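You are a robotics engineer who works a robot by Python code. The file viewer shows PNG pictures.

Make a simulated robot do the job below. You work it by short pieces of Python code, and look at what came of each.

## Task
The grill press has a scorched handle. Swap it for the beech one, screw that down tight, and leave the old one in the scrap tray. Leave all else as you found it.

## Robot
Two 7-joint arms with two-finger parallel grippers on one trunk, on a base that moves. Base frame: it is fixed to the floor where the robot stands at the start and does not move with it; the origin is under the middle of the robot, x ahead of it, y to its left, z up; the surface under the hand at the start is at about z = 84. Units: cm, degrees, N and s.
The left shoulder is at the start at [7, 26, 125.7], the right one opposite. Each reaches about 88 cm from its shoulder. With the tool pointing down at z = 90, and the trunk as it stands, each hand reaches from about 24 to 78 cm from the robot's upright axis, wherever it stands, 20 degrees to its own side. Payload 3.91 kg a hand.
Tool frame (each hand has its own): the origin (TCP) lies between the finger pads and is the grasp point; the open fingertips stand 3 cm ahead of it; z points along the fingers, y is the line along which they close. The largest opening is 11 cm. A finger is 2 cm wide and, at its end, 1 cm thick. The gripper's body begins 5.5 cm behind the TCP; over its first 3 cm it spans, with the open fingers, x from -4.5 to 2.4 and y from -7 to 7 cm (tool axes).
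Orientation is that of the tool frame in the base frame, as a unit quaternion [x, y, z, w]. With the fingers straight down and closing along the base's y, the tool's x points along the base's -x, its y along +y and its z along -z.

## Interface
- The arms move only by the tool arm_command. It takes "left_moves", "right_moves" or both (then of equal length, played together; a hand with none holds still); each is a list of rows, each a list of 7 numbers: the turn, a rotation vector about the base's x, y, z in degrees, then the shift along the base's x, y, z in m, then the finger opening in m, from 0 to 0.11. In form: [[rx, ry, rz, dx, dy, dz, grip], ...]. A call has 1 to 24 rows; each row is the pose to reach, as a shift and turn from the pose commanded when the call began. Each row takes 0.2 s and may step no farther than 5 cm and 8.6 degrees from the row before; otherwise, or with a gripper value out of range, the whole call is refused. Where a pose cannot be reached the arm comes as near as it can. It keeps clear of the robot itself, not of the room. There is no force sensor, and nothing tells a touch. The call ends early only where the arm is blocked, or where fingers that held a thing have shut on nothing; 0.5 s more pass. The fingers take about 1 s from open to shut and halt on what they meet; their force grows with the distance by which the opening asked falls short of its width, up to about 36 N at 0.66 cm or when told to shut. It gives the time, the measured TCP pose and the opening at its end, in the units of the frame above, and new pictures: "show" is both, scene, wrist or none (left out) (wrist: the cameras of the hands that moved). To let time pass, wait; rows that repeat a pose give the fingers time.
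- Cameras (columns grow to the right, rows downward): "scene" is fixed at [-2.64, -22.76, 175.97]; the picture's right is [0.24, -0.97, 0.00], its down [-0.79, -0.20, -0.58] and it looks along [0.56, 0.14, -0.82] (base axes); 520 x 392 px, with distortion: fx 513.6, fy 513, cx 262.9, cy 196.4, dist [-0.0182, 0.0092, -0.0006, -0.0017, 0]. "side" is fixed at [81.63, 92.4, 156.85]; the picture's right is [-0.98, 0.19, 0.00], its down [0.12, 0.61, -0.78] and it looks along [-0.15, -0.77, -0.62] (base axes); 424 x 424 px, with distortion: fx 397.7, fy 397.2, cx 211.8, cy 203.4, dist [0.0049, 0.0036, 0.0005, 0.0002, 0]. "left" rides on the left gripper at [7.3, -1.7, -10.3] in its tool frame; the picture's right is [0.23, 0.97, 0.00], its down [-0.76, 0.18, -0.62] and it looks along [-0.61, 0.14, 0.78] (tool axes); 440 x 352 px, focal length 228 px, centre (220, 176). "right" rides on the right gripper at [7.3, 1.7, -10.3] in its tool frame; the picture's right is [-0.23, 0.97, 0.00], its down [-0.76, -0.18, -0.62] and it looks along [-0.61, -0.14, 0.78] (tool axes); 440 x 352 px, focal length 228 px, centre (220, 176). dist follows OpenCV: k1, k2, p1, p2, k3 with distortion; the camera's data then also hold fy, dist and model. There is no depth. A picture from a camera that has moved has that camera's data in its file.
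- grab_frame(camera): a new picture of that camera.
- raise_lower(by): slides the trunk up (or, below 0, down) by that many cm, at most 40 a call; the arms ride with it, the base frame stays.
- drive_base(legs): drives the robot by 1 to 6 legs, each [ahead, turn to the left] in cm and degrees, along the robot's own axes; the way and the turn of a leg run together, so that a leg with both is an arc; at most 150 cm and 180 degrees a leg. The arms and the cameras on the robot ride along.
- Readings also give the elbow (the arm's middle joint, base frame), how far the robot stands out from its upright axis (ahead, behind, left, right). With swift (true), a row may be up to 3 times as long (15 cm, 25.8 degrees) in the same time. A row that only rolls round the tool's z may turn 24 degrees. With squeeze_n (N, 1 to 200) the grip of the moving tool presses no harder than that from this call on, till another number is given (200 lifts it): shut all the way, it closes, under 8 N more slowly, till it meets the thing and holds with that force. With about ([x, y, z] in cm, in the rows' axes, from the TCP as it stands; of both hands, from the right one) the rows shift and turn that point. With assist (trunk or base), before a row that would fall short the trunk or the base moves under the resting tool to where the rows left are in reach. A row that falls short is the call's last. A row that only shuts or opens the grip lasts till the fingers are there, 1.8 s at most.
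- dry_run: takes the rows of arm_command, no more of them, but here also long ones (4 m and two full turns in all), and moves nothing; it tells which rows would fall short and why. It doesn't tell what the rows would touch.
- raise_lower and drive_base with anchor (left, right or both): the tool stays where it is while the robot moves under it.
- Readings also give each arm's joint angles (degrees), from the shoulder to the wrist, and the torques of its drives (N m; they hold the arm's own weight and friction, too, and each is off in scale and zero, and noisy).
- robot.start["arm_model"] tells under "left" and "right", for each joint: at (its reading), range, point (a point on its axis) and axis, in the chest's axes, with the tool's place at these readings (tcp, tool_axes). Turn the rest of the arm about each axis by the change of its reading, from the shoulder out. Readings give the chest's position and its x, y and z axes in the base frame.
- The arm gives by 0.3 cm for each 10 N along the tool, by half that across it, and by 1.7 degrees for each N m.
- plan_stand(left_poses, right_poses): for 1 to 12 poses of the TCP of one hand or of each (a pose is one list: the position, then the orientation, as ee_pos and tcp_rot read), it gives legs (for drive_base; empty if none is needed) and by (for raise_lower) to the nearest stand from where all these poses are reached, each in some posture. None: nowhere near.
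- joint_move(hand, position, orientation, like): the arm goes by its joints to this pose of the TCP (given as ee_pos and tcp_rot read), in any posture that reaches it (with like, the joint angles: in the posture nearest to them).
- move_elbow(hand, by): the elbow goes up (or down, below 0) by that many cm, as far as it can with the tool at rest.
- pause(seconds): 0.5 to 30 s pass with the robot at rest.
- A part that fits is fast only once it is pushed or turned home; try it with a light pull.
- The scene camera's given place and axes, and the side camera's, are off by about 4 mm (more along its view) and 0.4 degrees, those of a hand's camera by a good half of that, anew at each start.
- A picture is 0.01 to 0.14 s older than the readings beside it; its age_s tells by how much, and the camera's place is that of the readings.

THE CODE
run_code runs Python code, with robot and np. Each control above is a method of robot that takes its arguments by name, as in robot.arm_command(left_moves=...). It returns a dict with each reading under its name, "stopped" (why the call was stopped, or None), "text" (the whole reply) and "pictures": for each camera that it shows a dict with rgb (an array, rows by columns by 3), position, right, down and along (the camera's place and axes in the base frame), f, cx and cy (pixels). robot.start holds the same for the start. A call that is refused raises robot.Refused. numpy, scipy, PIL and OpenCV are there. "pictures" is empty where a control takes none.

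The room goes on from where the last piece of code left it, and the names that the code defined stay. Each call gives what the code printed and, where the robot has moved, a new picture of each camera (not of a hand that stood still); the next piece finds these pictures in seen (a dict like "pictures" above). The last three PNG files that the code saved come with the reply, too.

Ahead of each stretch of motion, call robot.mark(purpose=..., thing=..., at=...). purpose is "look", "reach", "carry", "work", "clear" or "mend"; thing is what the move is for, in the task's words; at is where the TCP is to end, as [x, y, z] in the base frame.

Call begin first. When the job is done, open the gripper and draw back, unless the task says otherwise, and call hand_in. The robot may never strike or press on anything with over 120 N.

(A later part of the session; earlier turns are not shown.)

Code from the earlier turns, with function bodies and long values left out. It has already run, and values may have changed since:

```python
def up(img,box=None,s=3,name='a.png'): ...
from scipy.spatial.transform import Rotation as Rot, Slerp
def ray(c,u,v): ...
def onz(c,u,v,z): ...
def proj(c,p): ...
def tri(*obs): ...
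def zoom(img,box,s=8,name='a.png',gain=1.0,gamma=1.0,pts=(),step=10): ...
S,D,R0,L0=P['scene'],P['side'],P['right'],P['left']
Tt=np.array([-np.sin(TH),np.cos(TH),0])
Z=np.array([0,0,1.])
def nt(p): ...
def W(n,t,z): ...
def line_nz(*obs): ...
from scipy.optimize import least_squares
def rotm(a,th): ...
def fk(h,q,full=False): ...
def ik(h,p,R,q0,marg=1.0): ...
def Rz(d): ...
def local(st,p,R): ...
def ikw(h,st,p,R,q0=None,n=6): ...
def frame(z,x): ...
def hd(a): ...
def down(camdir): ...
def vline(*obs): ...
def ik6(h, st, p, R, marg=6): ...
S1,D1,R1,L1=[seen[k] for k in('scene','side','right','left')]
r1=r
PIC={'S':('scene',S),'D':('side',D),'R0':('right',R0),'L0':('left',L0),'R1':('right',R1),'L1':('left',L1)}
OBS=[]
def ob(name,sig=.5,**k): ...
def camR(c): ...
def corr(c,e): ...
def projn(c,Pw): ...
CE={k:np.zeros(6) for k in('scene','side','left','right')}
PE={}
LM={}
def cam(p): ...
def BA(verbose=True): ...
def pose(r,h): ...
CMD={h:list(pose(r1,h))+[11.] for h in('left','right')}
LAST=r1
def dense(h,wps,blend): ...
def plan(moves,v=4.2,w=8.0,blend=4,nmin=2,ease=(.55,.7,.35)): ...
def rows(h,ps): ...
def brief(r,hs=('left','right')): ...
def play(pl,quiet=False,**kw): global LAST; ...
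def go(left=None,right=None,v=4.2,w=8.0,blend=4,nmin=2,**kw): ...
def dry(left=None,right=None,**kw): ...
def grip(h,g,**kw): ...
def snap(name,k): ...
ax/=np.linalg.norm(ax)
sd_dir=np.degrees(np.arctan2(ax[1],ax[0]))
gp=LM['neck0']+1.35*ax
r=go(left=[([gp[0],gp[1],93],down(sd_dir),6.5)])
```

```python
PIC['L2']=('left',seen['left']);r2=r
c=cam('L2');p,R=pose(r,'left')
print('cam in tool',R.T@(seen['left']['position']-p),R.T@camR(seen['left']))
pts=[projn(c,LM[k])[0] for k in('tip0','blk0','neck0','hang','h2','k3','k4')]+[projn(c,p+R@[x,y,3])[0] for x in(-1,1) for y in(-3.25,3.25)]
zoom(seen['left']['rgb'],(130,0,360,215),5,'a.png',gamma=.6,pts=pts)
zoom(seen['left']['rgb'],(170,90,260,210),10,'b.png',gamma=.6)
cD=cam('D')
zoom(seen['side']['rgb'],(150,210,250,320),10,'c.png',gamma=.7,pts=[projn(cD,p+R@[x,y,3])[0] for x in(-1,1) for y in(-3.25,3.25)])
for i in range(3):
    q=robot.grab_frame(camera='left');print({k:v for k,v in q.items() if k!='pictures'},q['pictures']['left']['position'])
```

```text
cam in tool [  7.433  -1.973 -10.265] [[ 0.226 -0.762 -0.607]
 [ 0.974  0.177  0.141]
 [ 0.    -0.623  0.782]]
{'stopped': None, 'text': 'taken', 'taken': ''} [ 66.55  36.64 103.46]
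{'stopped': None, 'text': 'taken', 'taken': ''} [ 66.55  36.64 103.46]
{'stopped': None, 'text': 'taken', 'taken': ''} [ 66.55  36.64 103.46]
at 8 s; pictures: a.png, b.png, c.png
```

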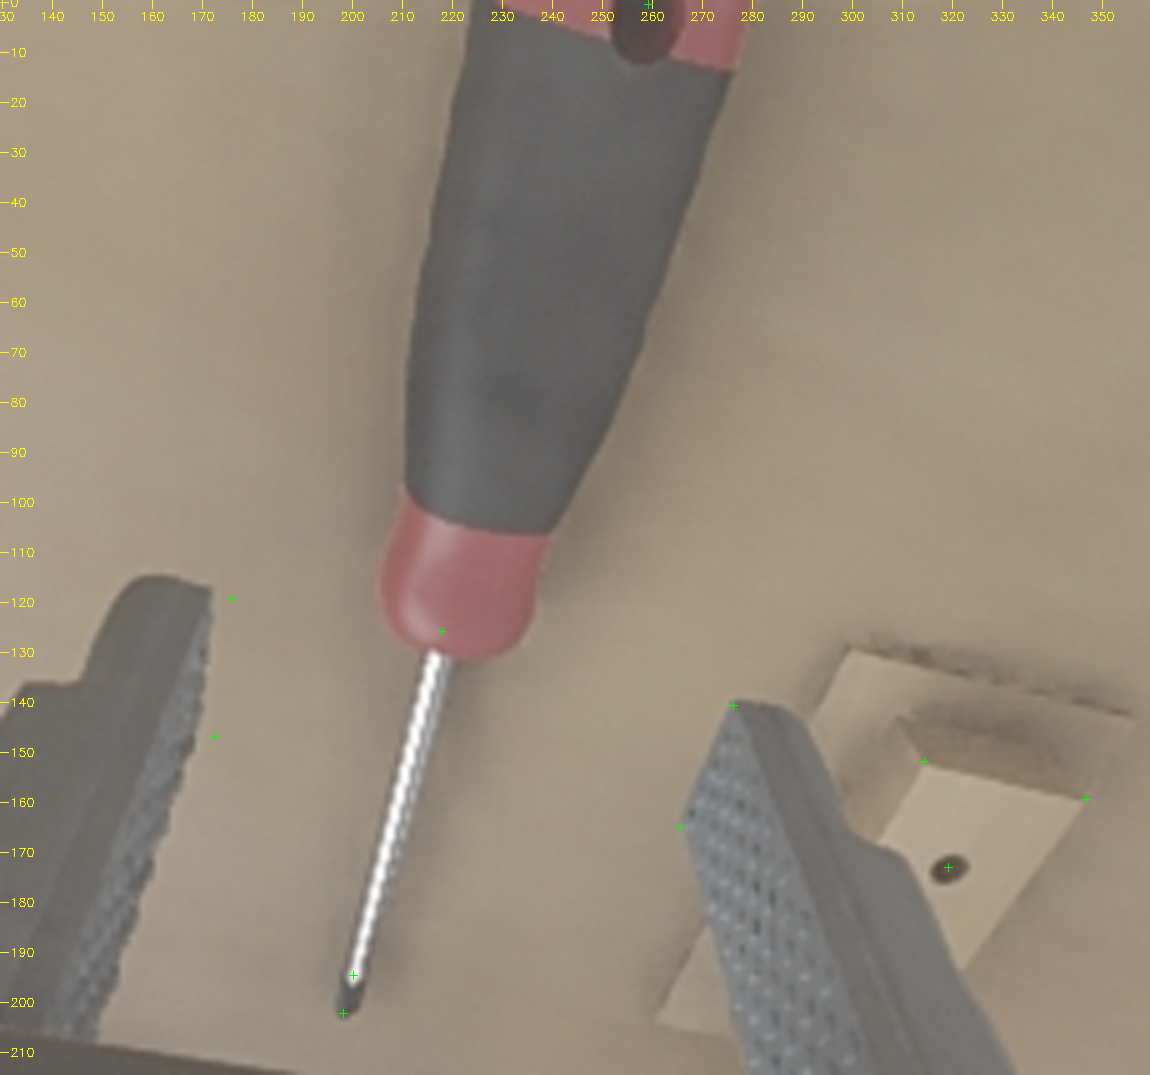

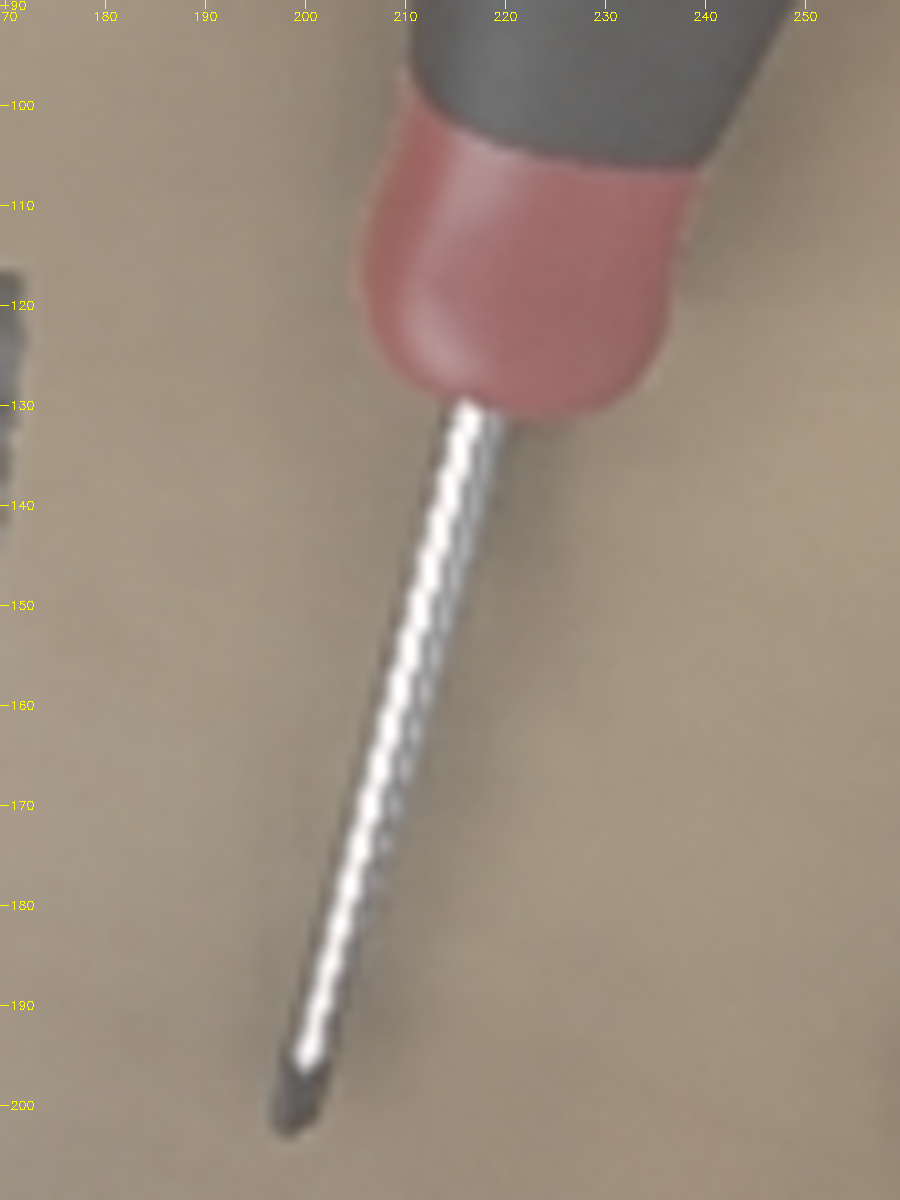

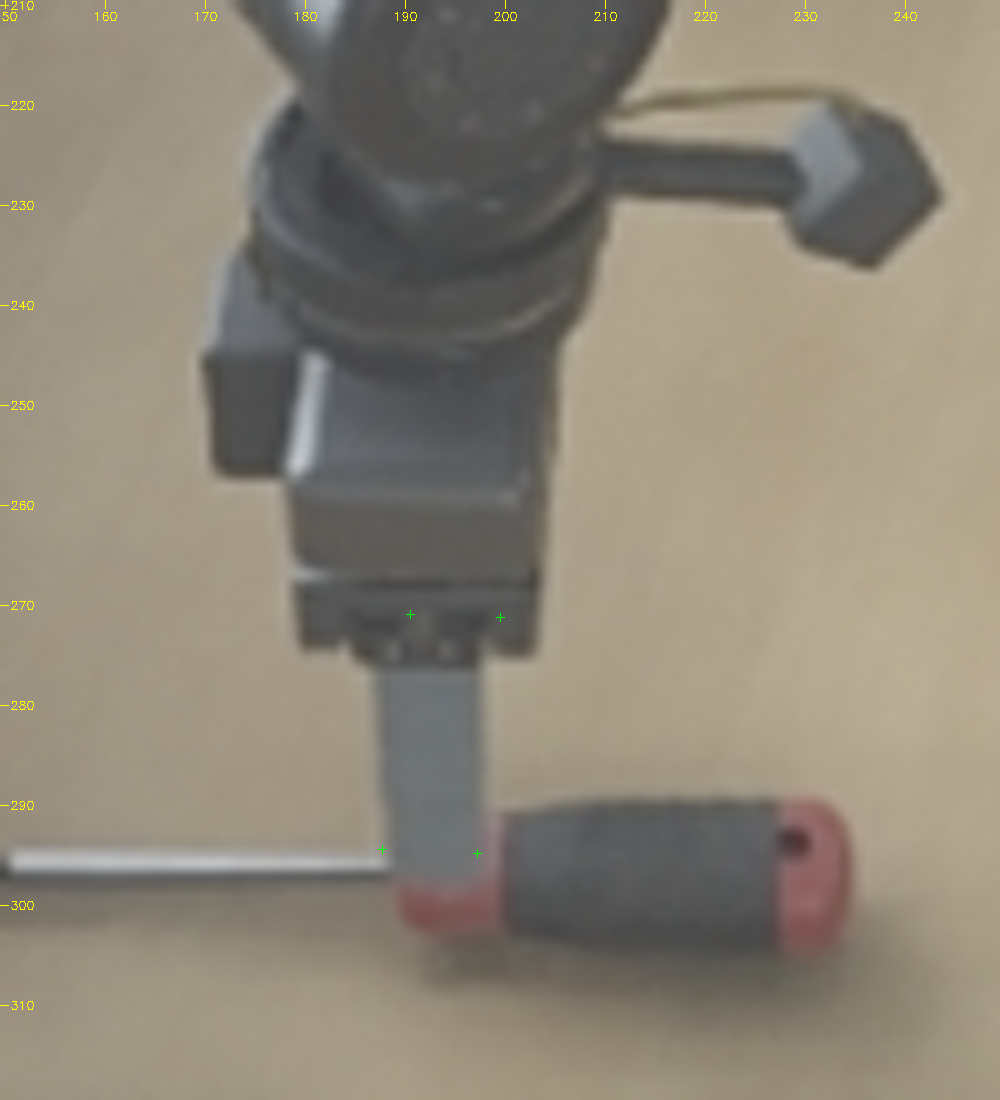

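```python
ob('h2',.4,L2=(319.6,173.3));ob('k3',.6,L2=(314.3,152.5));ob('k4',.6,L2=(347.2,159.4));ob('tip0',.6,L2=(198.2,202));ob('blk0',.6,L2=(200.2,195))
ob('f3',.7,L2=(299.2,129.2),L1=(249.8,54.8),S=(82.5,104.6),D=(190.3,327.6));ob('f4',.7,L2=(356.3,143),L1=(285,79.7),S=(65,96.3),D=(187.3,353.4))
SDP=np.array([gp[0],gp[1],87.3])+.15*hd(sd_dir)
r=go(left=[(SDP,None,5.0)],v=3)
r=grip('left',0)
```

```text
MSG ["left joints allow a turn about the tool's z of: [330.0, -30.0]"]
t 9.6 stopped: None chest z 125.84
  left [73.92 36.76 87.43] err [0.017 0.128 0.13 ] [-0.08  0.24  0.08] grip 4.91 
    q [90.8, 8.5, -119.5, 78.1, -61.4, 6.9, 144.0] tau [17.3, -1.12, 6.41, 0.2, 0.14, 0.58, -0.19]
MSG ["left joints allow a turn about the tool's z of: [330.0, -30.0]"]
t 10.5 stopped: None chest z 125.84
  left [73.9  36.72 87.42] err [-0.003  0.088  0.12 ] [-0.08  0.24  0.08] grip 2.66 
    q [90.8, 8.5, -119.5, 78.1, -61.4, 6.8, 144.1] tau [16.92, -1.17, 6.23, 0.03, 0.14, 0.53, -0.22]
at 11 s; pictures: scene, left, side
```

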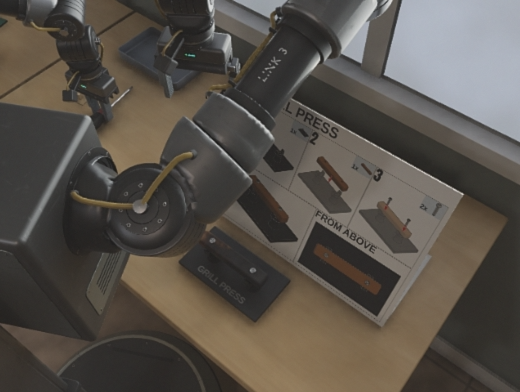

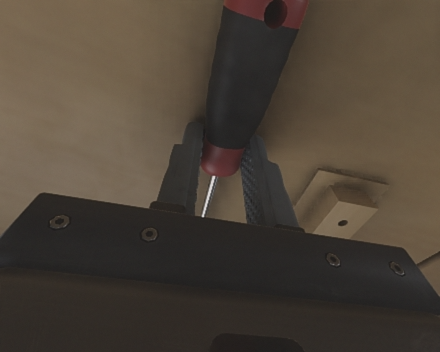

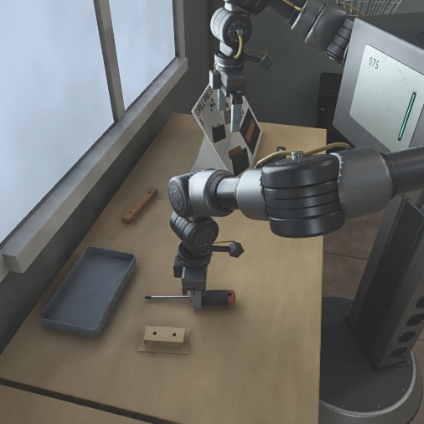

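```python
PIC['L3']=('left',seen['left']);SD_PICK=[CMD['left'][0].copy(),CMD['left'][1].copy()];SD_PICK_READ=pose(LAST,'left')
ST=(18.14,23.0,-44,125.8)
def world_pts(h,st,q):
    p,R,ps,_=fk(h,q,True);M=Rz(st[2]);return [nt(M@x+[st[0],st[1],st[3]]).round(0) for x in ps[3:6]]
def side(dirdeg,pitch): return frame(hd(dirdeg)*np.cos(np.radians(pitch))-Z*np.sin(np.radians(pitch)),Z)
A=LM['A0'].copy();B=LM['B0'].copy();print(nt(A),nt(B))
for pitch in(15,25,35):
    q,e=ikw('left',ST,A+2.5*Tt-.4*Z,side(-115,pitch),q0=[45,35,-90,130,-10,-45,-120]);print(pitch,q.round(0),round(e,2),world_pts('left',ST,q))
for n_,t_ in[(40,27),(45,27),(45,32)]:
  for d in(-115,-100,-85):
    q,e=ikw('left',ST,W(n_,t_,101),side(d,3.5),q0=[45,35,-90,130,-10,-45,-120]);print(n_,t_,d,q.round(0),round(e,2),world_pts('left',ST,q))
  q,e=ik6('right',ST,W(n_,t_,114),down(-10));print('   R',q.round(0),round(e,2),world_pts('right',ST,q))
```

```text
[39.449 16.47  91.439] [39.363  6.466 91.351]
15 [  33.   43.  -89.  126.    6.  -16. -145.] 0.0 [array([ 45.,  68., 101.]), array([41., 45., 96.]), array([40., 37., 96.])]
25 [  39.   42.  -89.  130.   -3.  -29. -136.] 0.0 [array([ 48.,  66., 102.]), array([42., 43., 99.]), array([40., 36., 99.])]
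35 [  48.   39.  -92.  133.  -16.  -40. -120.] 0.0 [array([ 51.,  63., 105.]), array([ 44.,  41., 103.]), array([ 40.,  35., 102.])]
40 27 -115 [  32.   60.  -86.  140.   11.   -4. -144.] 0.0 [array([ 43.,  76., 108.]), array([ 40.,  54., 102.]), array([ 40.,  46., 102.])]
40 27 -100 [  -6.   48.  -46.  143.    1.  -15. -154.] 0.79 [array([30., 76., 99.]), array([ 35.,  53., 100.]), array([ 36.,  45., 101.])]
40 27 -85 [ -23.   29.  -33.  143.    0.  -19. -171.] 2.02 [array([18., 70., 94.]), array([28., 50., 98.]), array([ 31.,  43., 100.])]
   R [121. -14. -89. 108. -73.  27.   3.] 0.0 [array([ 38.,   3., 145.]), array([ 37.,  26., 140.]), array([ 40.,  27., 133.])]
45 27 -115 [  38.   61.  -84.  134.    9.    2. -136.] 0.0 [array([ 45.,  76., 109.]), array([ 45.,  54., 103.]), array([ 45.,  46., 102.])]
45 27 -100 [  26.   58.  -81.  140.   22.  -13. -148.] 0.0 [array([ 42.,  76., 105.]), array([ 39.,  53., 101.]), array([ 40.,  45., 102.])]
45 27 -85 [ -13.   35.  -35.  143.    2.  -25. -161.] 0.27 [array([25., 72., 94.]), array([33., 50., 99.]), array([ 36.,  43., 102.])]
   R [121. -15. -93.  97. -74.  28.  -8.] 0.0 [array([ 38.,   4., 144.]), array([ 41.,  27., 140.]), array([ 45.,  27., 133.])]
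45 32 -115 [  37.   70.  -87.  134.   11.   10. -136.] 0.0 [array([ 43.,  80., 113.]), array([ 44.,  59., 104.]), array([ 45.,  51., 102.])]
45 32 -100 [  26.   67.  -86.  141.   26.   -5. -147.] 0.0 [array([ 41.,  80., 110.]), array([ 39.,  58., 102.]), array([ 40.,  50., 102.])]
45 32 -85 [ -21.   43.  -26.  143.    1.  -15. -155.] 0.99 [array([23., 77., 98.]), array([ 33.,  56., 100.]), array([ 36.,  48., 101.])]
   R [123. -17. -94.  97. -67.  29.  -4.] 2.86 [array([ 37.,   5., 145.]), array([ 41.,  28., 140.]), array([ 44.,  29., 133.])]
at 11 s; pictures: none, as the robot has not moved
```

```python
Rl=SD_PICK_READ[1];a_l=Rl.T@ax;o_l=Rl.T@(LM['neck0']-SD_PICK_READ[0]);print(a_l,o_l,Rl.T@(LM['butt0']-SD_PICK_READ[0]))
base=np.array([18.14,23.0,0]);M=Rz(46.6)
HP=base+M@(W(41,23,106)-base)
RL=M@side(-116,3.5);PL=HP-2.15*RL[:,2]
print(HP,PL)
def slerp(Ra,Rb,s): return Rot.from_rotvec(s*Rot.from_matrix(Rb@Ra.T).as_rotvec()).as_matrix()@Ra
RR=M@down(-26)
lw=[(SDP+[-1,0,8],slerp(CMD['left'][1],RL,.04)),(PL,RL)]
rw=[([58,12,119.5],slerp(CMD['right'][1],RR,.5),9),(HP+[0,0,13.5],RR,6.5)]
dry(left=lw,right=rw)
```

```text
[ 0.998  0.001 -0.058] [-1.531 -0.082  2.222] [ 8.628 -0.087  1.686]
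[ 51.786  30.701 106.   ] [ 51.031  32.71  106.131]
22 rows: left hand would fall short: row 9, 10, 11, 12, 13, 14, 15, 16, 17, 18, 19, 20, 21, 22 (row 9: joint 5, 7 at its end (1 is at the shoulder); short by 1.1 cm and 6.0 degrees; the last pose is in reach with the trunk moved by 5.0 cm; with assist the robot looks for a place from which the rows are in reach)
at 11 s; pictures: scene, side
```

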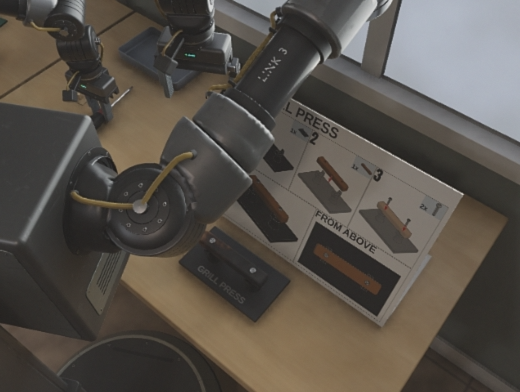

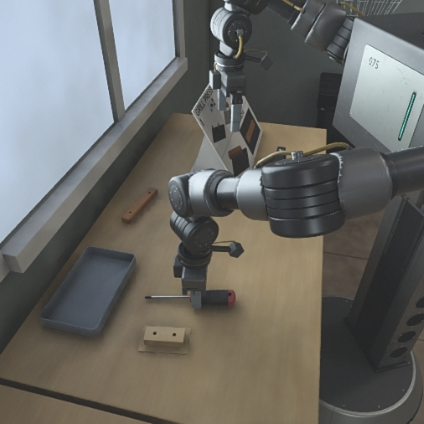

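```python
def stand(r=None):
    r=r or LAST;c=r['chest position'];a=r['chest axes'][0];return (c[0],c[1],np.degrees(np.arctan2(a[1],a[0])),c[2])
def fkw(h,st,q):
    p,R=fk(h,q);M=Rz(st[2]);u,_,vt=np.linalg.svd(R);return M@p+[st[0],st[1],st[3]],M@u@vt
def jpath(h,st,qa,qb,Pa,Pb,n=12):
    ea=fkw(h,st,qa);eb=fkw(h,st,qb);out=[]
    ra=Rot.from_matrix(Pa[1]@ea[1].T).as_rotvec();rb=Rot.from_matrix(Pb[1]@eb[1].T).as_rotvec()
    for s in np.linspace(0,1,n+1)[1:]:
        p,R=fkw(h,st,qa+(qb-qa)*s)
        out.append((p+(1-s)*(Pa[0]-ea[0])+s*(Pb[0]-eb[0]),Rot.from_rotvec((1-s)*ra+s*rb).as_matrix()@R))
    return out
st=stand();q0=np.array(LAST['left_joint angles'])
P1=(SDP+[-1,0,10],down(sd_dir-14))
q1,e1=ikw('left',st,*P1,q0=q0);q2,e2=ikw('left',st,PL,RL,q0=[45,55,-92,135,10,0,-135]);print(q1,e1,q2,e2)
lw=[(SDP+[0,0,4],None),P1]+jpath('left',st,q1,q2,P1,(PL,RL))
pl=plan({'left':lw,'right':rw},w=8.4,blend=2)
for (p,R,g),(p2,R2,g2) in list(zip(pl['left'],pl['right']))[::3]:
    tip=p+R@(o_l-10.2*a_l);butt=p+R@(o_l+10.2*a_l)
    print(nt(p).round(0),nt(tip).round(0),nt(butt).round(0),nt(p2).round(0),round(min(np.linalg.norm(tip-p2),np.linalg.norm(butt-p2)),1))
dry(left=lw,right=rw,w=8.4,blend=2)
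```

```text
[ 102.202   10.944 -116.811   88.417  -65.86    12.637  136.281] 0.00014148731262692734 [  33.409   58.076  -73.206  143.       0.865   -8.76  -132.899] 0.682798185275489
[52. 64. 90.] [63. 66. 87.] [43. 62. 88.] [ 52.  29. 114.] 43.7
[50. 63. 96.] [62. 60. 94.] [42. 64. 95.] [ 52.  30. 115.] 38.5
[49. 59. 94.] [58. 52. 93.] [41. 63. 91.] [ 51.  31. 116.] 32.5
[47. 56. 92.] [53. 45. 93.] [42. 62. 88.] [ 50.  32. 117.] 27.4
[45. 52. 91.] [47. 41. 95.] [43. 59. 85.] [ 49.  33. 118.] 24.3
[43. 50. 92.] [40. 39. 97.] [45. 55. 85.] [ 48.  34. 119.] 24.0
[41. 47. 93.] [35. 38. 97.] [47. 51. 87.] [ 47.  36. 119.] 25.6
[40. 46. 95.] [30. 39. 96.] [47. 49. 92.] [ 44.  39. 120.] 27.2
[38. 46. 97.] [28. 40. 94.] [47. 48. 97.] [ 42.  41. 120.] 23.5
[ 37.  47. 100.] [29. 41. 93.] [ 44.  48. 104.] [ 40.  44. 120.] 17.0
[ 35.  48. 102.] [31. 44. 92.] [ 40.  49. 109.] [ 37.  46. 120.] 11.0
[ 33.  50. 105.] [33. 48. 93.] [ 36.  49. 114.] [ 35.  49. 120.] 6.1
36 rows: left hand would fall short: row 18, 24 (row 18: the arm would meet the other arm; short by 1.2 cm and 215.0 degrees; the last pose is in reach with the trunk moved by 5.0 cm; with assist the robot looks for a place from which the rows are in reach)
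at 11 s; pictures: scene, side
```

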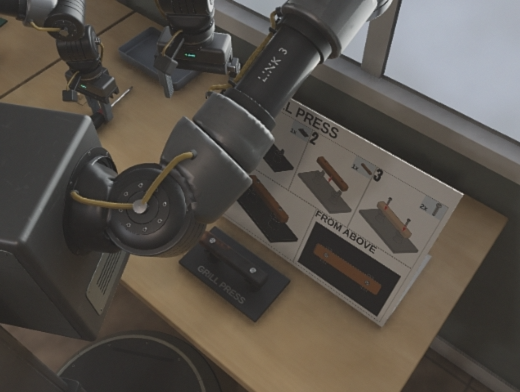

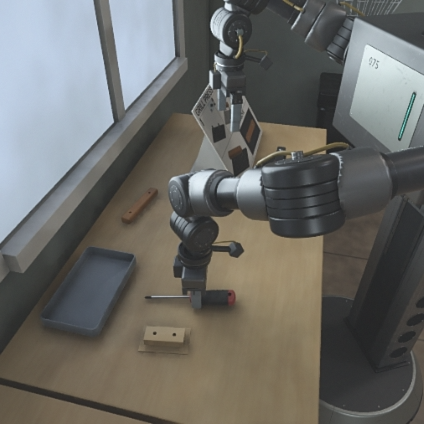

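```python
def rows(h,ps):
    p0,R0_,_=CMD[h];out=[];prev=np.zeros(3)
    for p,R,g in ps:
        v=np.degrees(Rot.from_matrix(R@R0_.T).as_rotvec());n=np.linalg.norm(v)
        if n>1e-6:
            v2=v-360*v/n
            if np.linalg.norm(v2-prev)<np.linalg.norm(v-prev): v=v2
        prev=v;out.append([*map(float,v),*map(float,(p-p0)/100),float(np.clip(g,0,11)/100)])
    return out
def dryp(pl):
    n=len(next(iter(pl.values())));idx=np.unique(np.linspace(0,n-1,min(n,24)).round().astype(int))
    print(n,'rows:',robot.dry_run(**{h+'_moves':rows(h,[ps[i] for i in idx]) for h,ps in pl.items()})['text'])
HP=base+M@(W(45,23,105)-base)
RL=M@side(-120,3.3);PL=HP-2.13*RL[:,2];RR=M@down(-30)
P1=(SDP+[-1,0,12],down(sd_dir-8))
q1,e1=ikw('left',st,*P1,q0=q0);q2,e2=ikw('left',st,PL,RL,q0=[45,60,-92,135,10,0,-135]);print(q1,e1,q2,e2)
jp=jpath('left',st,q1,q2,P1,(PL,RL));n=len(jp)
jp=[(P1[0]+(PL-P1[0])*(i+1)/n,R) for i,(p,R) in enumerate(jp)]
lw=[(SDP+[0,0,4],None),P1]+jp
rw=[([58,9,119],slerp(CMD['right'][1],RR,.5),9),(HP+[0,0,13.5],RR,6.5)]
pa=plan({'left':lw},w=8.4,blend=2)['left'];pb=plan({'right':rw},w=8.4)['right']
pl={'left':pa,'right':[tuple(CMD['right'])]*(len(pa)-len(pb))+pb};print(len(pa),len(pb))
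q=q0
for i,((p,R,g),(p2,R2,g2)) in enumerate(zip(pl['left'],pl['right'])):
    tip=p+R@(o_l-10.2*a_l);butt=p+R@(o_l+10.2*a_l);q,e=ik('left',*local(st,p,R),q)
    if i%3==0: print(nt(p).round(0),nt(tip).round(0),nt(butt).round(0),nt(p2).round(0),round(min(np.linalg.norm(tip-p2),np.linalg.norm(butt-p2)),1),q.round(0),round(e,2))
dryp(pl)
```

```text
[ 103.728   11.449 -114.972   88.987  -68.038   13.839  142.205] 0.00016718576837851287 [  51.117   60.114  -89.904  135.51     6.057    1.564 -127.538] 0.00017422457127508605
36 22
[52. 64. 90.] [63. 66. 87.] [43. 62. 88.] [ 53.  29. 114.] 43.8 [  93.    9. -118.   80.  -63.    8.  145.] 0.0
[51. 63. 99.] [62. 62. 97.] [42. 64. 98.] [ 53.  29. 114.] 39.2 [ 104.   13. -115.   91.  -66.   14.  136.] 0.0
[ 49.  63. 100.] [60. 57. 99.] [42. 66. 97.] [ 53.  29. 114.] 32.9 [ 104.   19. -115.   95.  -59.   18.  113.] 0.0
[ 48.  62. 100.] [ 55.  52. 101.] [43. 67. 96.] [ 53.  29. 114.] 27.0 [ 104.   24. -115.   99.  -51.   20.   90.] 0.0
[ 47.  61. 101.] [ 50.  50. 104.] [45. 67. 95.] [ 53.  29. 114.] 23.5 [ 103.   29. -116.  103.  -43.   22.   67.] 0.0
[ 45.  60. 101.] [ 43.  49. 106.] [47. 66. 95.] [ 52.  29. 115.] 23.4 [ 102.   35. -116.  107.  -34.   23.   44.] 0.0
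[ 44.  59. 102.] [ 38.  50. 106.] [49. 64. 96.] [ 51.  30. 116.] 25.6 [  99.   40. -117.  111.  -26.   23.   20.] 0.0
[ 42.  58. 103.] [ 33.  50. 104.] [50. 61. 99.] [ 50.  31. 118.] 28.6 [  96.   45. -117.  116.  -17.   21.   -4.] 0.0
[ 41.  57. 103.] [ 31.  51. 101.] [ 49.  59. 103.] [ 48.  34. 119.] 29.5 [  92.   49. -118.  120.   -8.   17.  -30.] 0.0
[ 39.  56. 104.] [31. 51. 97.] [ 47.  57. 108.] [ 45.  39. 119.] 21.7 [  87.   53. -118.  125.    1.   13.  -57.] 0.0
[ 38.  55. 104.] [33. 51. 94.] [ 43.  55. 111.] [ 42.  44. 119.] 13.4 [  81.   56. -119.  129.    9.    8.  -86.] 0.0
[ 36.  54. 105.] [36. 52. 93.] [ 39.  53. 113.] [ 38.  50. 119.] 6.1 [  74.   57. -118.  134.   18.    3. -117.] 0.0
36 rows: every row is in reach
at 11 s; pictures: scene, side
```

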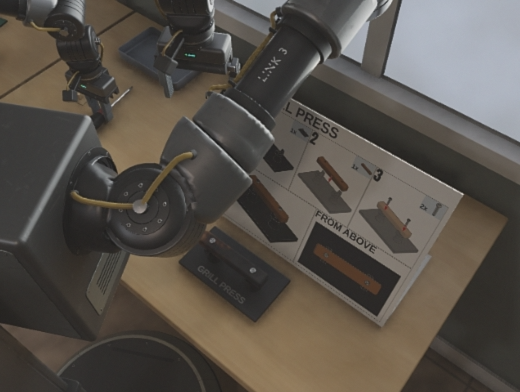

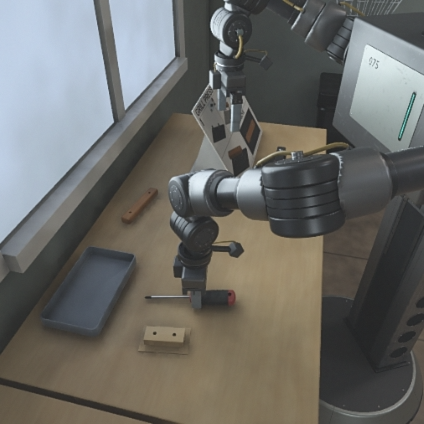

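```python
robot.mark(purpose='carry',thing='screwdriver',at=list(map(float,PL)))
r=play({'left':pa[:14]})
snap('L4','left');snap('D4','side')
if 2.4<r['left_grip_width']<2.9:
    r=play({'left':pa[14:],'right':pb})
zoom(np.hstack([PIC['L3'][1]['rgb'][:230,140:330],PIC['L4'][1]['rgb'][:230,140:330],snap('L5','left')[:230,140:330]]),(0,0,570,230),2.5,'a.png',gamma=.7,step=50)
```

```text
MSG ["left joints allow a turn about the tool's z of: [240.0, -120.0]"]
t 13.8 stopped: None chest z 125.69
  left [ 67.29  36.08 101.25] err [0.067 0.203 0.114] [-0.05  0.18  0.16] grip 2.66 
    q [102.9, 31.5, -115.9, 104.8, -39.9, 22.8, 59.9] tau [15.4, -1.08, 8.41, 0.73, 1.86, 0.8, -0.14]
MSG ["left joints allow a turn about the tool's z of: [40.0, -300.0]", "right joints allow a turn about the tool's z of: [160.0, -190.0]"]
t 18.7 stopped: None chest z 125.82
  left [ 54.87  34.44 105.06] err [-0.017  0.203 -0.063] [-0.04  0.26  0.14] grip 2.66 
    q [71.7, 57.5, -119.6, 135.7, 22.3, 1.7, -128.2] tau [9.65, 2.17, 6.26, 6.13, 2.73, 1.71, -0.14]
  right [ 55.62  32.34 118.42] err [ 0.125  0.141 -0.08 ] [-0.24  0.08  0.2 ] grip 6.51 
    q [129.5, -9.3, -97.0, 100.1, -68.2, 35.9, 9.9] tau [16.09, 6.54, 6.23, -2.85, -0.01, -0.03, -0.03]
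at 19 s; pictures: scene, right, left, side, a.png
```

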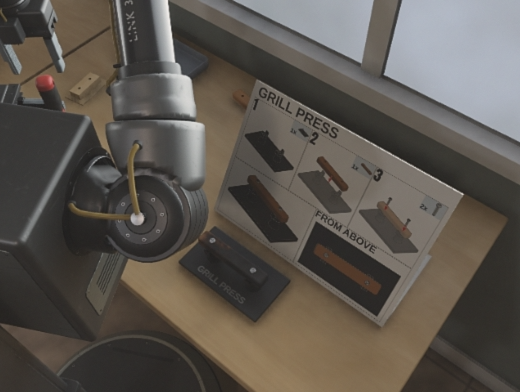

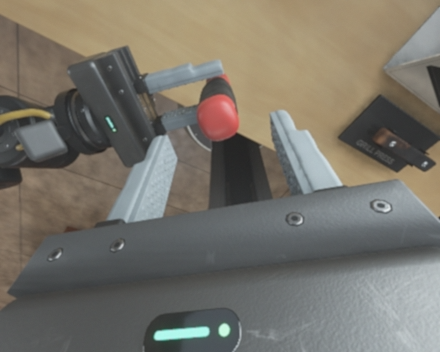

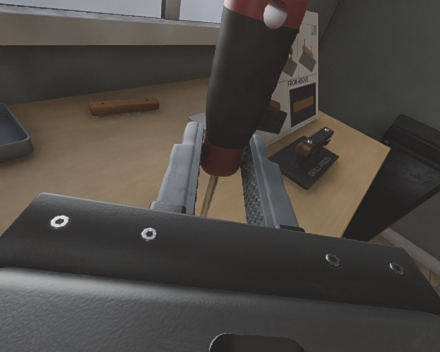

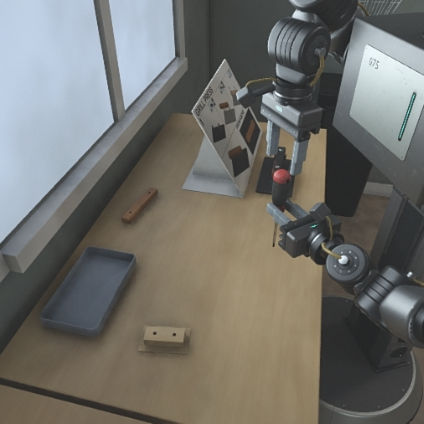

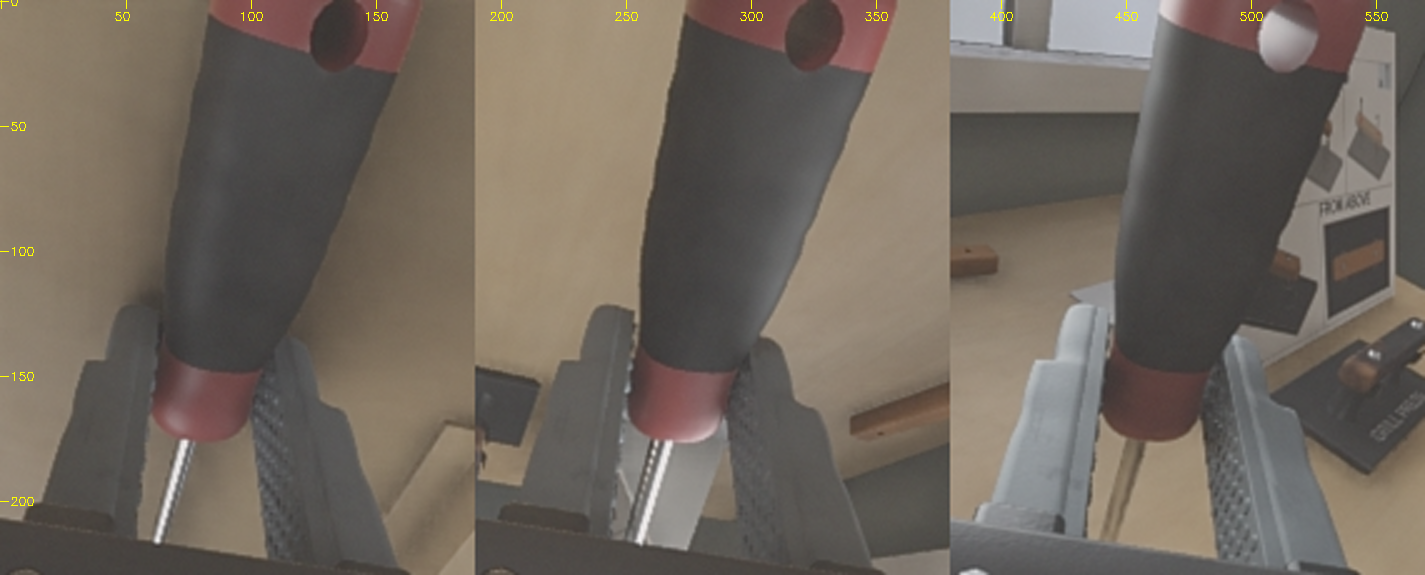

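```python
PIC['R5']=('right',seen['right']);PIC['D5']=('side',seen['side']);PIC['S5']=('scene',seen['scene']);r5=LAST
pL,RLr=pose(LAST,'left');pR,RRr=pose(LAST,'right')
pts3=[pL+RLr@(o_l+s*a_l) for s in(-10.2,0,2.3,8.6,10.2)]
print([RRr.T@(p-pR) for p in pts3])
fing=[pR+RRr@[x,y,3] for x in(-1,1) for y in(-3.39,3.39)]
fl=[pL+RLr@[x,y,3] for x in(-1,1) for y in(-1.47,1.47)]
zoom(seen['right']['rgb'],(130,40,320,170),7,'a.png',gamma=1,pts=projn(cam('R5'),np.array(pts3+fing+fl)))
zoom(seen['side']['rgb'],(245,140,325,255),9,'b.png',gamma=.8,pts=projn(cam('D5'),np.array(pts3+fing+fl)))
zoom(seen['scene']['rgb'],(0,30,90,120),10,'c.png',gamma=.8,pts=projn(cam('S5'),np.array(pts3+fing+fl)))
```

```text
[array([-0.008, -0.194, 25.217]), array([-0.001, -0.153, 15.017]), array([ 0.001, -0.144, 12.717]), array([ 0.005, -0.119,  6.417]), array([ 0.007, -0.112,  4.817])]
at 19 s; pictures: a.png, b.png, c.png
```

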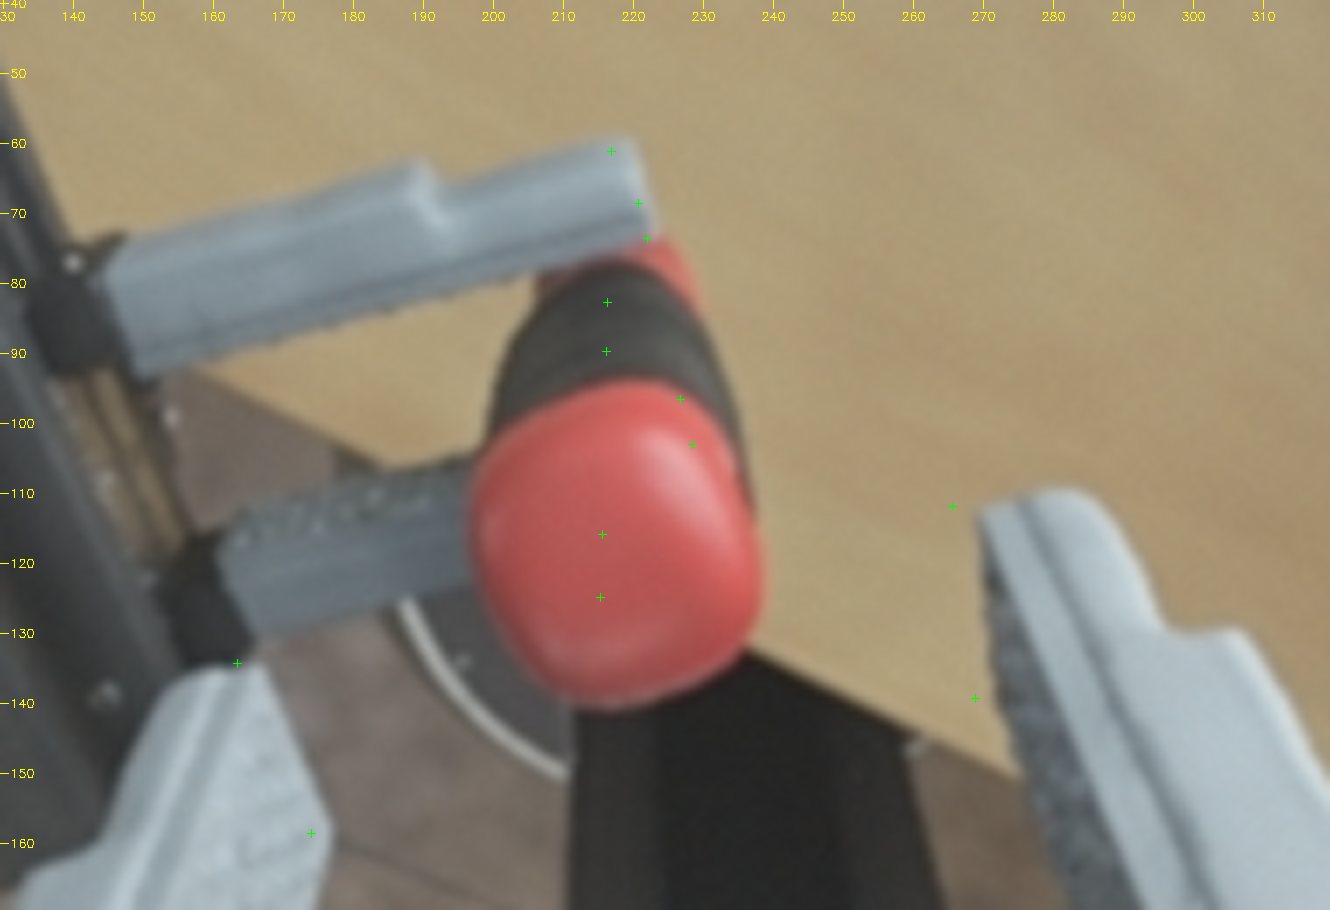

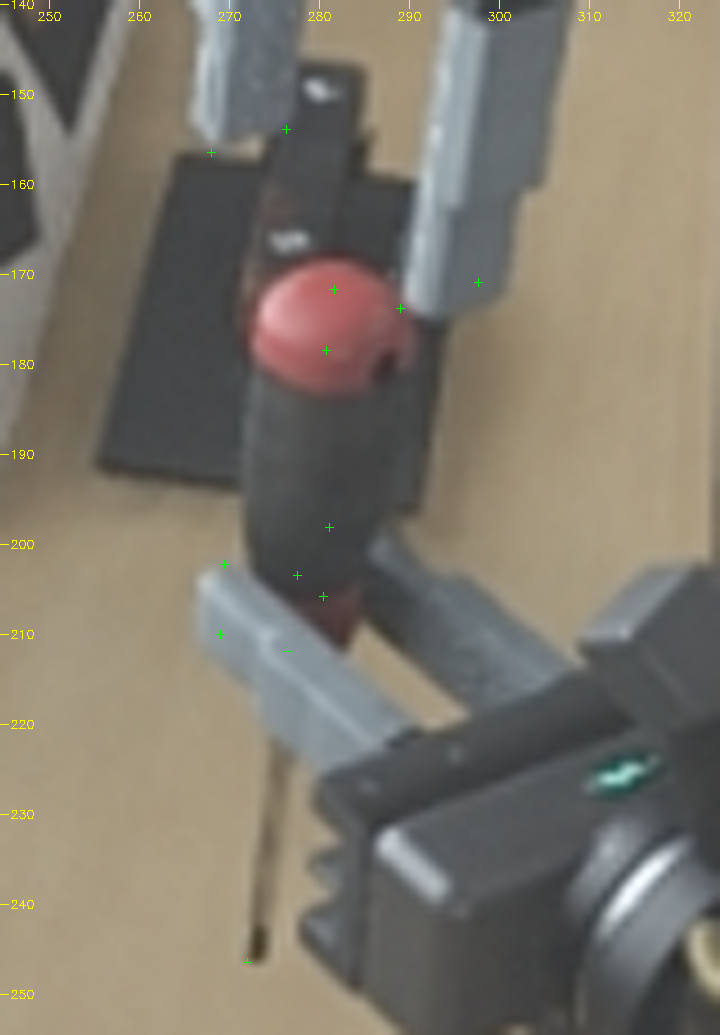

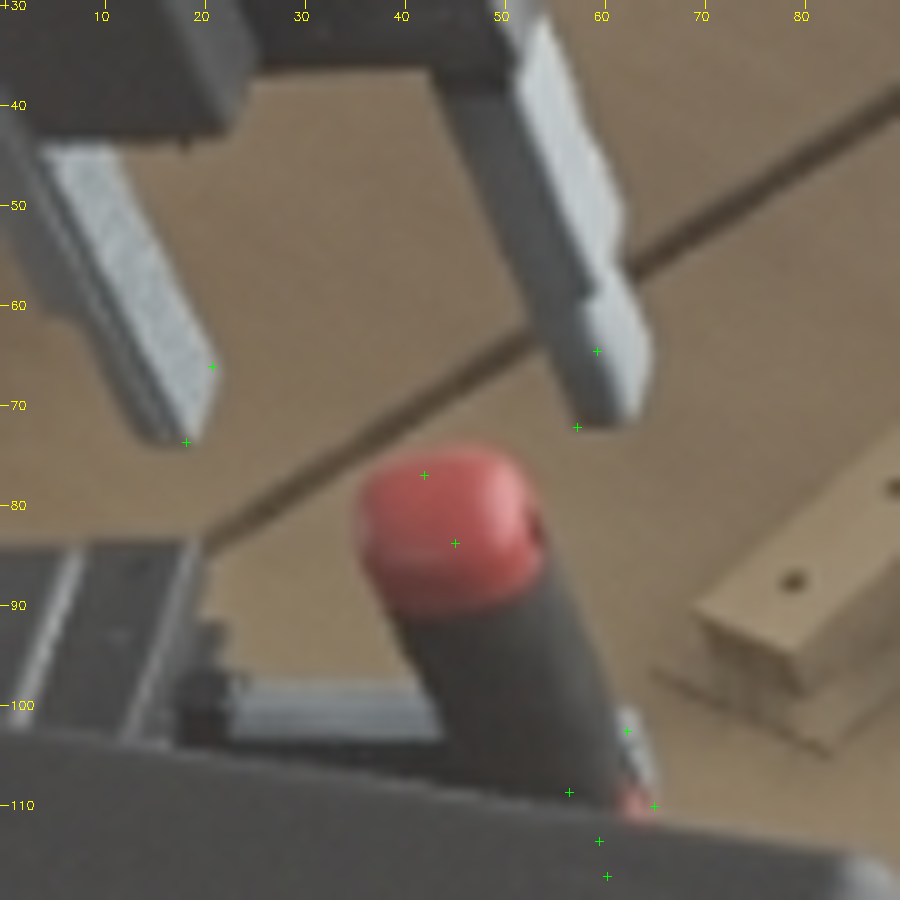

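```python
def toolcam(h):
    s=1 if h=='left' else -1
    pos=np.array([7.3,-1.7*s,-10.3]);Mx=np.array([[.226*s,-.762,-.607],[.974,.177*s,.141*s],[0,-.623,.782]]);u,_,vt=np.linalg.svd(Mx);Mx=u@vt
    return dict(position=pos,right=Mx[:,0],down=Mx[:,1],along=Mx[:,2],f=227.6,cx=220.,cy=176.)
FOBS=[('left',1,-1,6.5,(171.8,117)),('left',1,1,6.5,(276.2,139.3)),('left',-1,1,6.5,(266,163.8)),('left',1,1,11,(308.3,145.8)),('left',-1,1,11,(295.8,169)),
('right',1,-1,6.5,(167,134.3)),('right',-1,-1,6.5,(177.3,158.5)),('right',1,1,6.5,(269.2,112)),('right',1,-1,11,(134.7,141.8)),('right',-1,-1,11,(147.2,165.5))]
ANCH=[]
for pn,uvs in(('S5',[(21.8,66.8),(18.7,74.2),(57.3,72.2)]),('D5',[(267.8,155.2),(276.5,153.3),(289.5,174)])):
    pp=projn(cam(pn),np.array(fing))
    for uv in uvs: ANCH.append((pn,fing[int(np.argmin(np.linalg.norm(pp-uv,axis=1)))],np.array(uv),.9))
FG=np.zeros(3)
def BA(verbose=True):
    global FG
    names=sorted({o[0] for o in OBS if sum(x[0]==o[0] for x in OBS)>1})
    obs=[o for o in OBS if o[0] in names]
    hp=sorted({o[1] for o in obs if PIC[o[1]][0] in('left','right')});cs=list(CE)
    for n in names: LM[n]=tri(*[(cam(o[1]),*o[2]) for o in obs if o[0]==n])[0]
    x0=np.r_[np.concatenate([CE[c] for c in cs]),np.zeros(6*len(hp)),FG,np.concatenate([LM[n] for n in names])]
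    sg=np.r_[[.3,.3,.6,.3,.3,.3]*2,[.17,.17,.33,.2,.2,.17]*2,[.08,.08,.08,.1,.1,.1]*len(hp),.04,.15,.06]
    by={}
    for o in obs: by.setdefault(o[1],[]).append(o)
    TC={h:toolcam(h) for h in('left','right')}
    def f(x):
        L=x[len(sg):].reshape(-1,3);res=[x[:len(sg)]/sg];fg=x[len(sg)-3:len(sg)]
        def cc(p):
            k,c=PIC[p];i=cs.index(k);e=x[6*i:6*i+6].copy()
            if p in hp: j=24+6*hp.index(p);e+=x[j:j+6]
            return corr(c,e)
        for p,os_ in by.items():
            uv=projn(cc(p),L[[names.index(o[0]) for o in os_]])
            res.append(((uv-[o[2] for o in os_])/np.array([o[3] for o in os_])[:,None]).ravel())
        for p,X,uv,s in ANCH: res.append((projn(cc(p),X)[0]-uv)/s)
        tc={h:corr(TC[h],x[6*cs.index(h):6*cs.index(h)+6]) for h in TC}
        for h,sx,sy,g,uv in FOBS: res.append((projn(tc[h],np.array([sx*(1+fg[0]),sy*(g/2+fg[1]),3+fg[2]]))[0]-uv)/.6)
        return np.concatenate(res)
    s=least_squares(f,x0);x=s.x;FG=x[len(sg)-3:len(sg)]
    for i,c in enumerate(cs): CE[c]=x[6*i:6*i+6]
    for j,p in enumerate(hp): PE[p]=x[24+6*j:30+6*j]
    for i,n in enumerate(names): LM[n]=x[len(sg)+3*i:len(sg)+3*i+3]
    if verbose:
        for c in cs: print(c,CE[c])
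        print('FG',FG,'finger res',np.abs(s.fun[-2*len(FOBS):]).max()*.6)
        for o in obs:
            d=projn(cam(o[1]),LM[o[0]])[0]-o[2]
            if np.linalg.norm(d)>2.2*o[3]: print('res',o[0],o[1],d)
BA()
for n in('A0','B0','h1','h2','bh1','bh2','f3','tip0','neck0','butt0'):print(n,LM[n])
zoom(seen['right']['rgb'],(130,40,320,170),7,'a.png',gamma=1,pts=projn(corr(toolcam('right'),CE['right']),(np.array(pts3+fing+fl)-pR)@RRr))
zoom(seen['right']['rgb'],(330,85,440,185),10,'b.png',gamma=.6)
zoom(seen['left']['rgb'],(80,85,170,125),14,'c.png',gamma=.7)
```

```text
scene [ 0.029  0.024 -0.637 -0.116  0.023  0.075]
side [ 0.051  0.057  0.053 -0.069  0.227  0.198]
left [-0.138 -0.172  0.267  0.081  0.023 -0.025]
right [-0.016  0.134 -0.014 -0.067  0.065  0.118]
FG [-0.01   0.105 -0.021] finger res 0.6881130942097685
A0 [42.773 -1.49  91.314]
B0 [ 38.525 -10.556  91.218]
h1 [83.748 44.525 86.143]
h2 [79.912 45.614 86.148]
bh1 [87.066  4.864 86.105]
bh2 [81.136 -3.226 86.085]
f3 [76.289 43.544 84.203]
tip0 [85.157 33.611 84.464]
neck0 [75.342 36.177 85.18 ]
butt0 [65.528 38.71  85.732]
at 19 s; pictures: a.png, b.png, c.png
```

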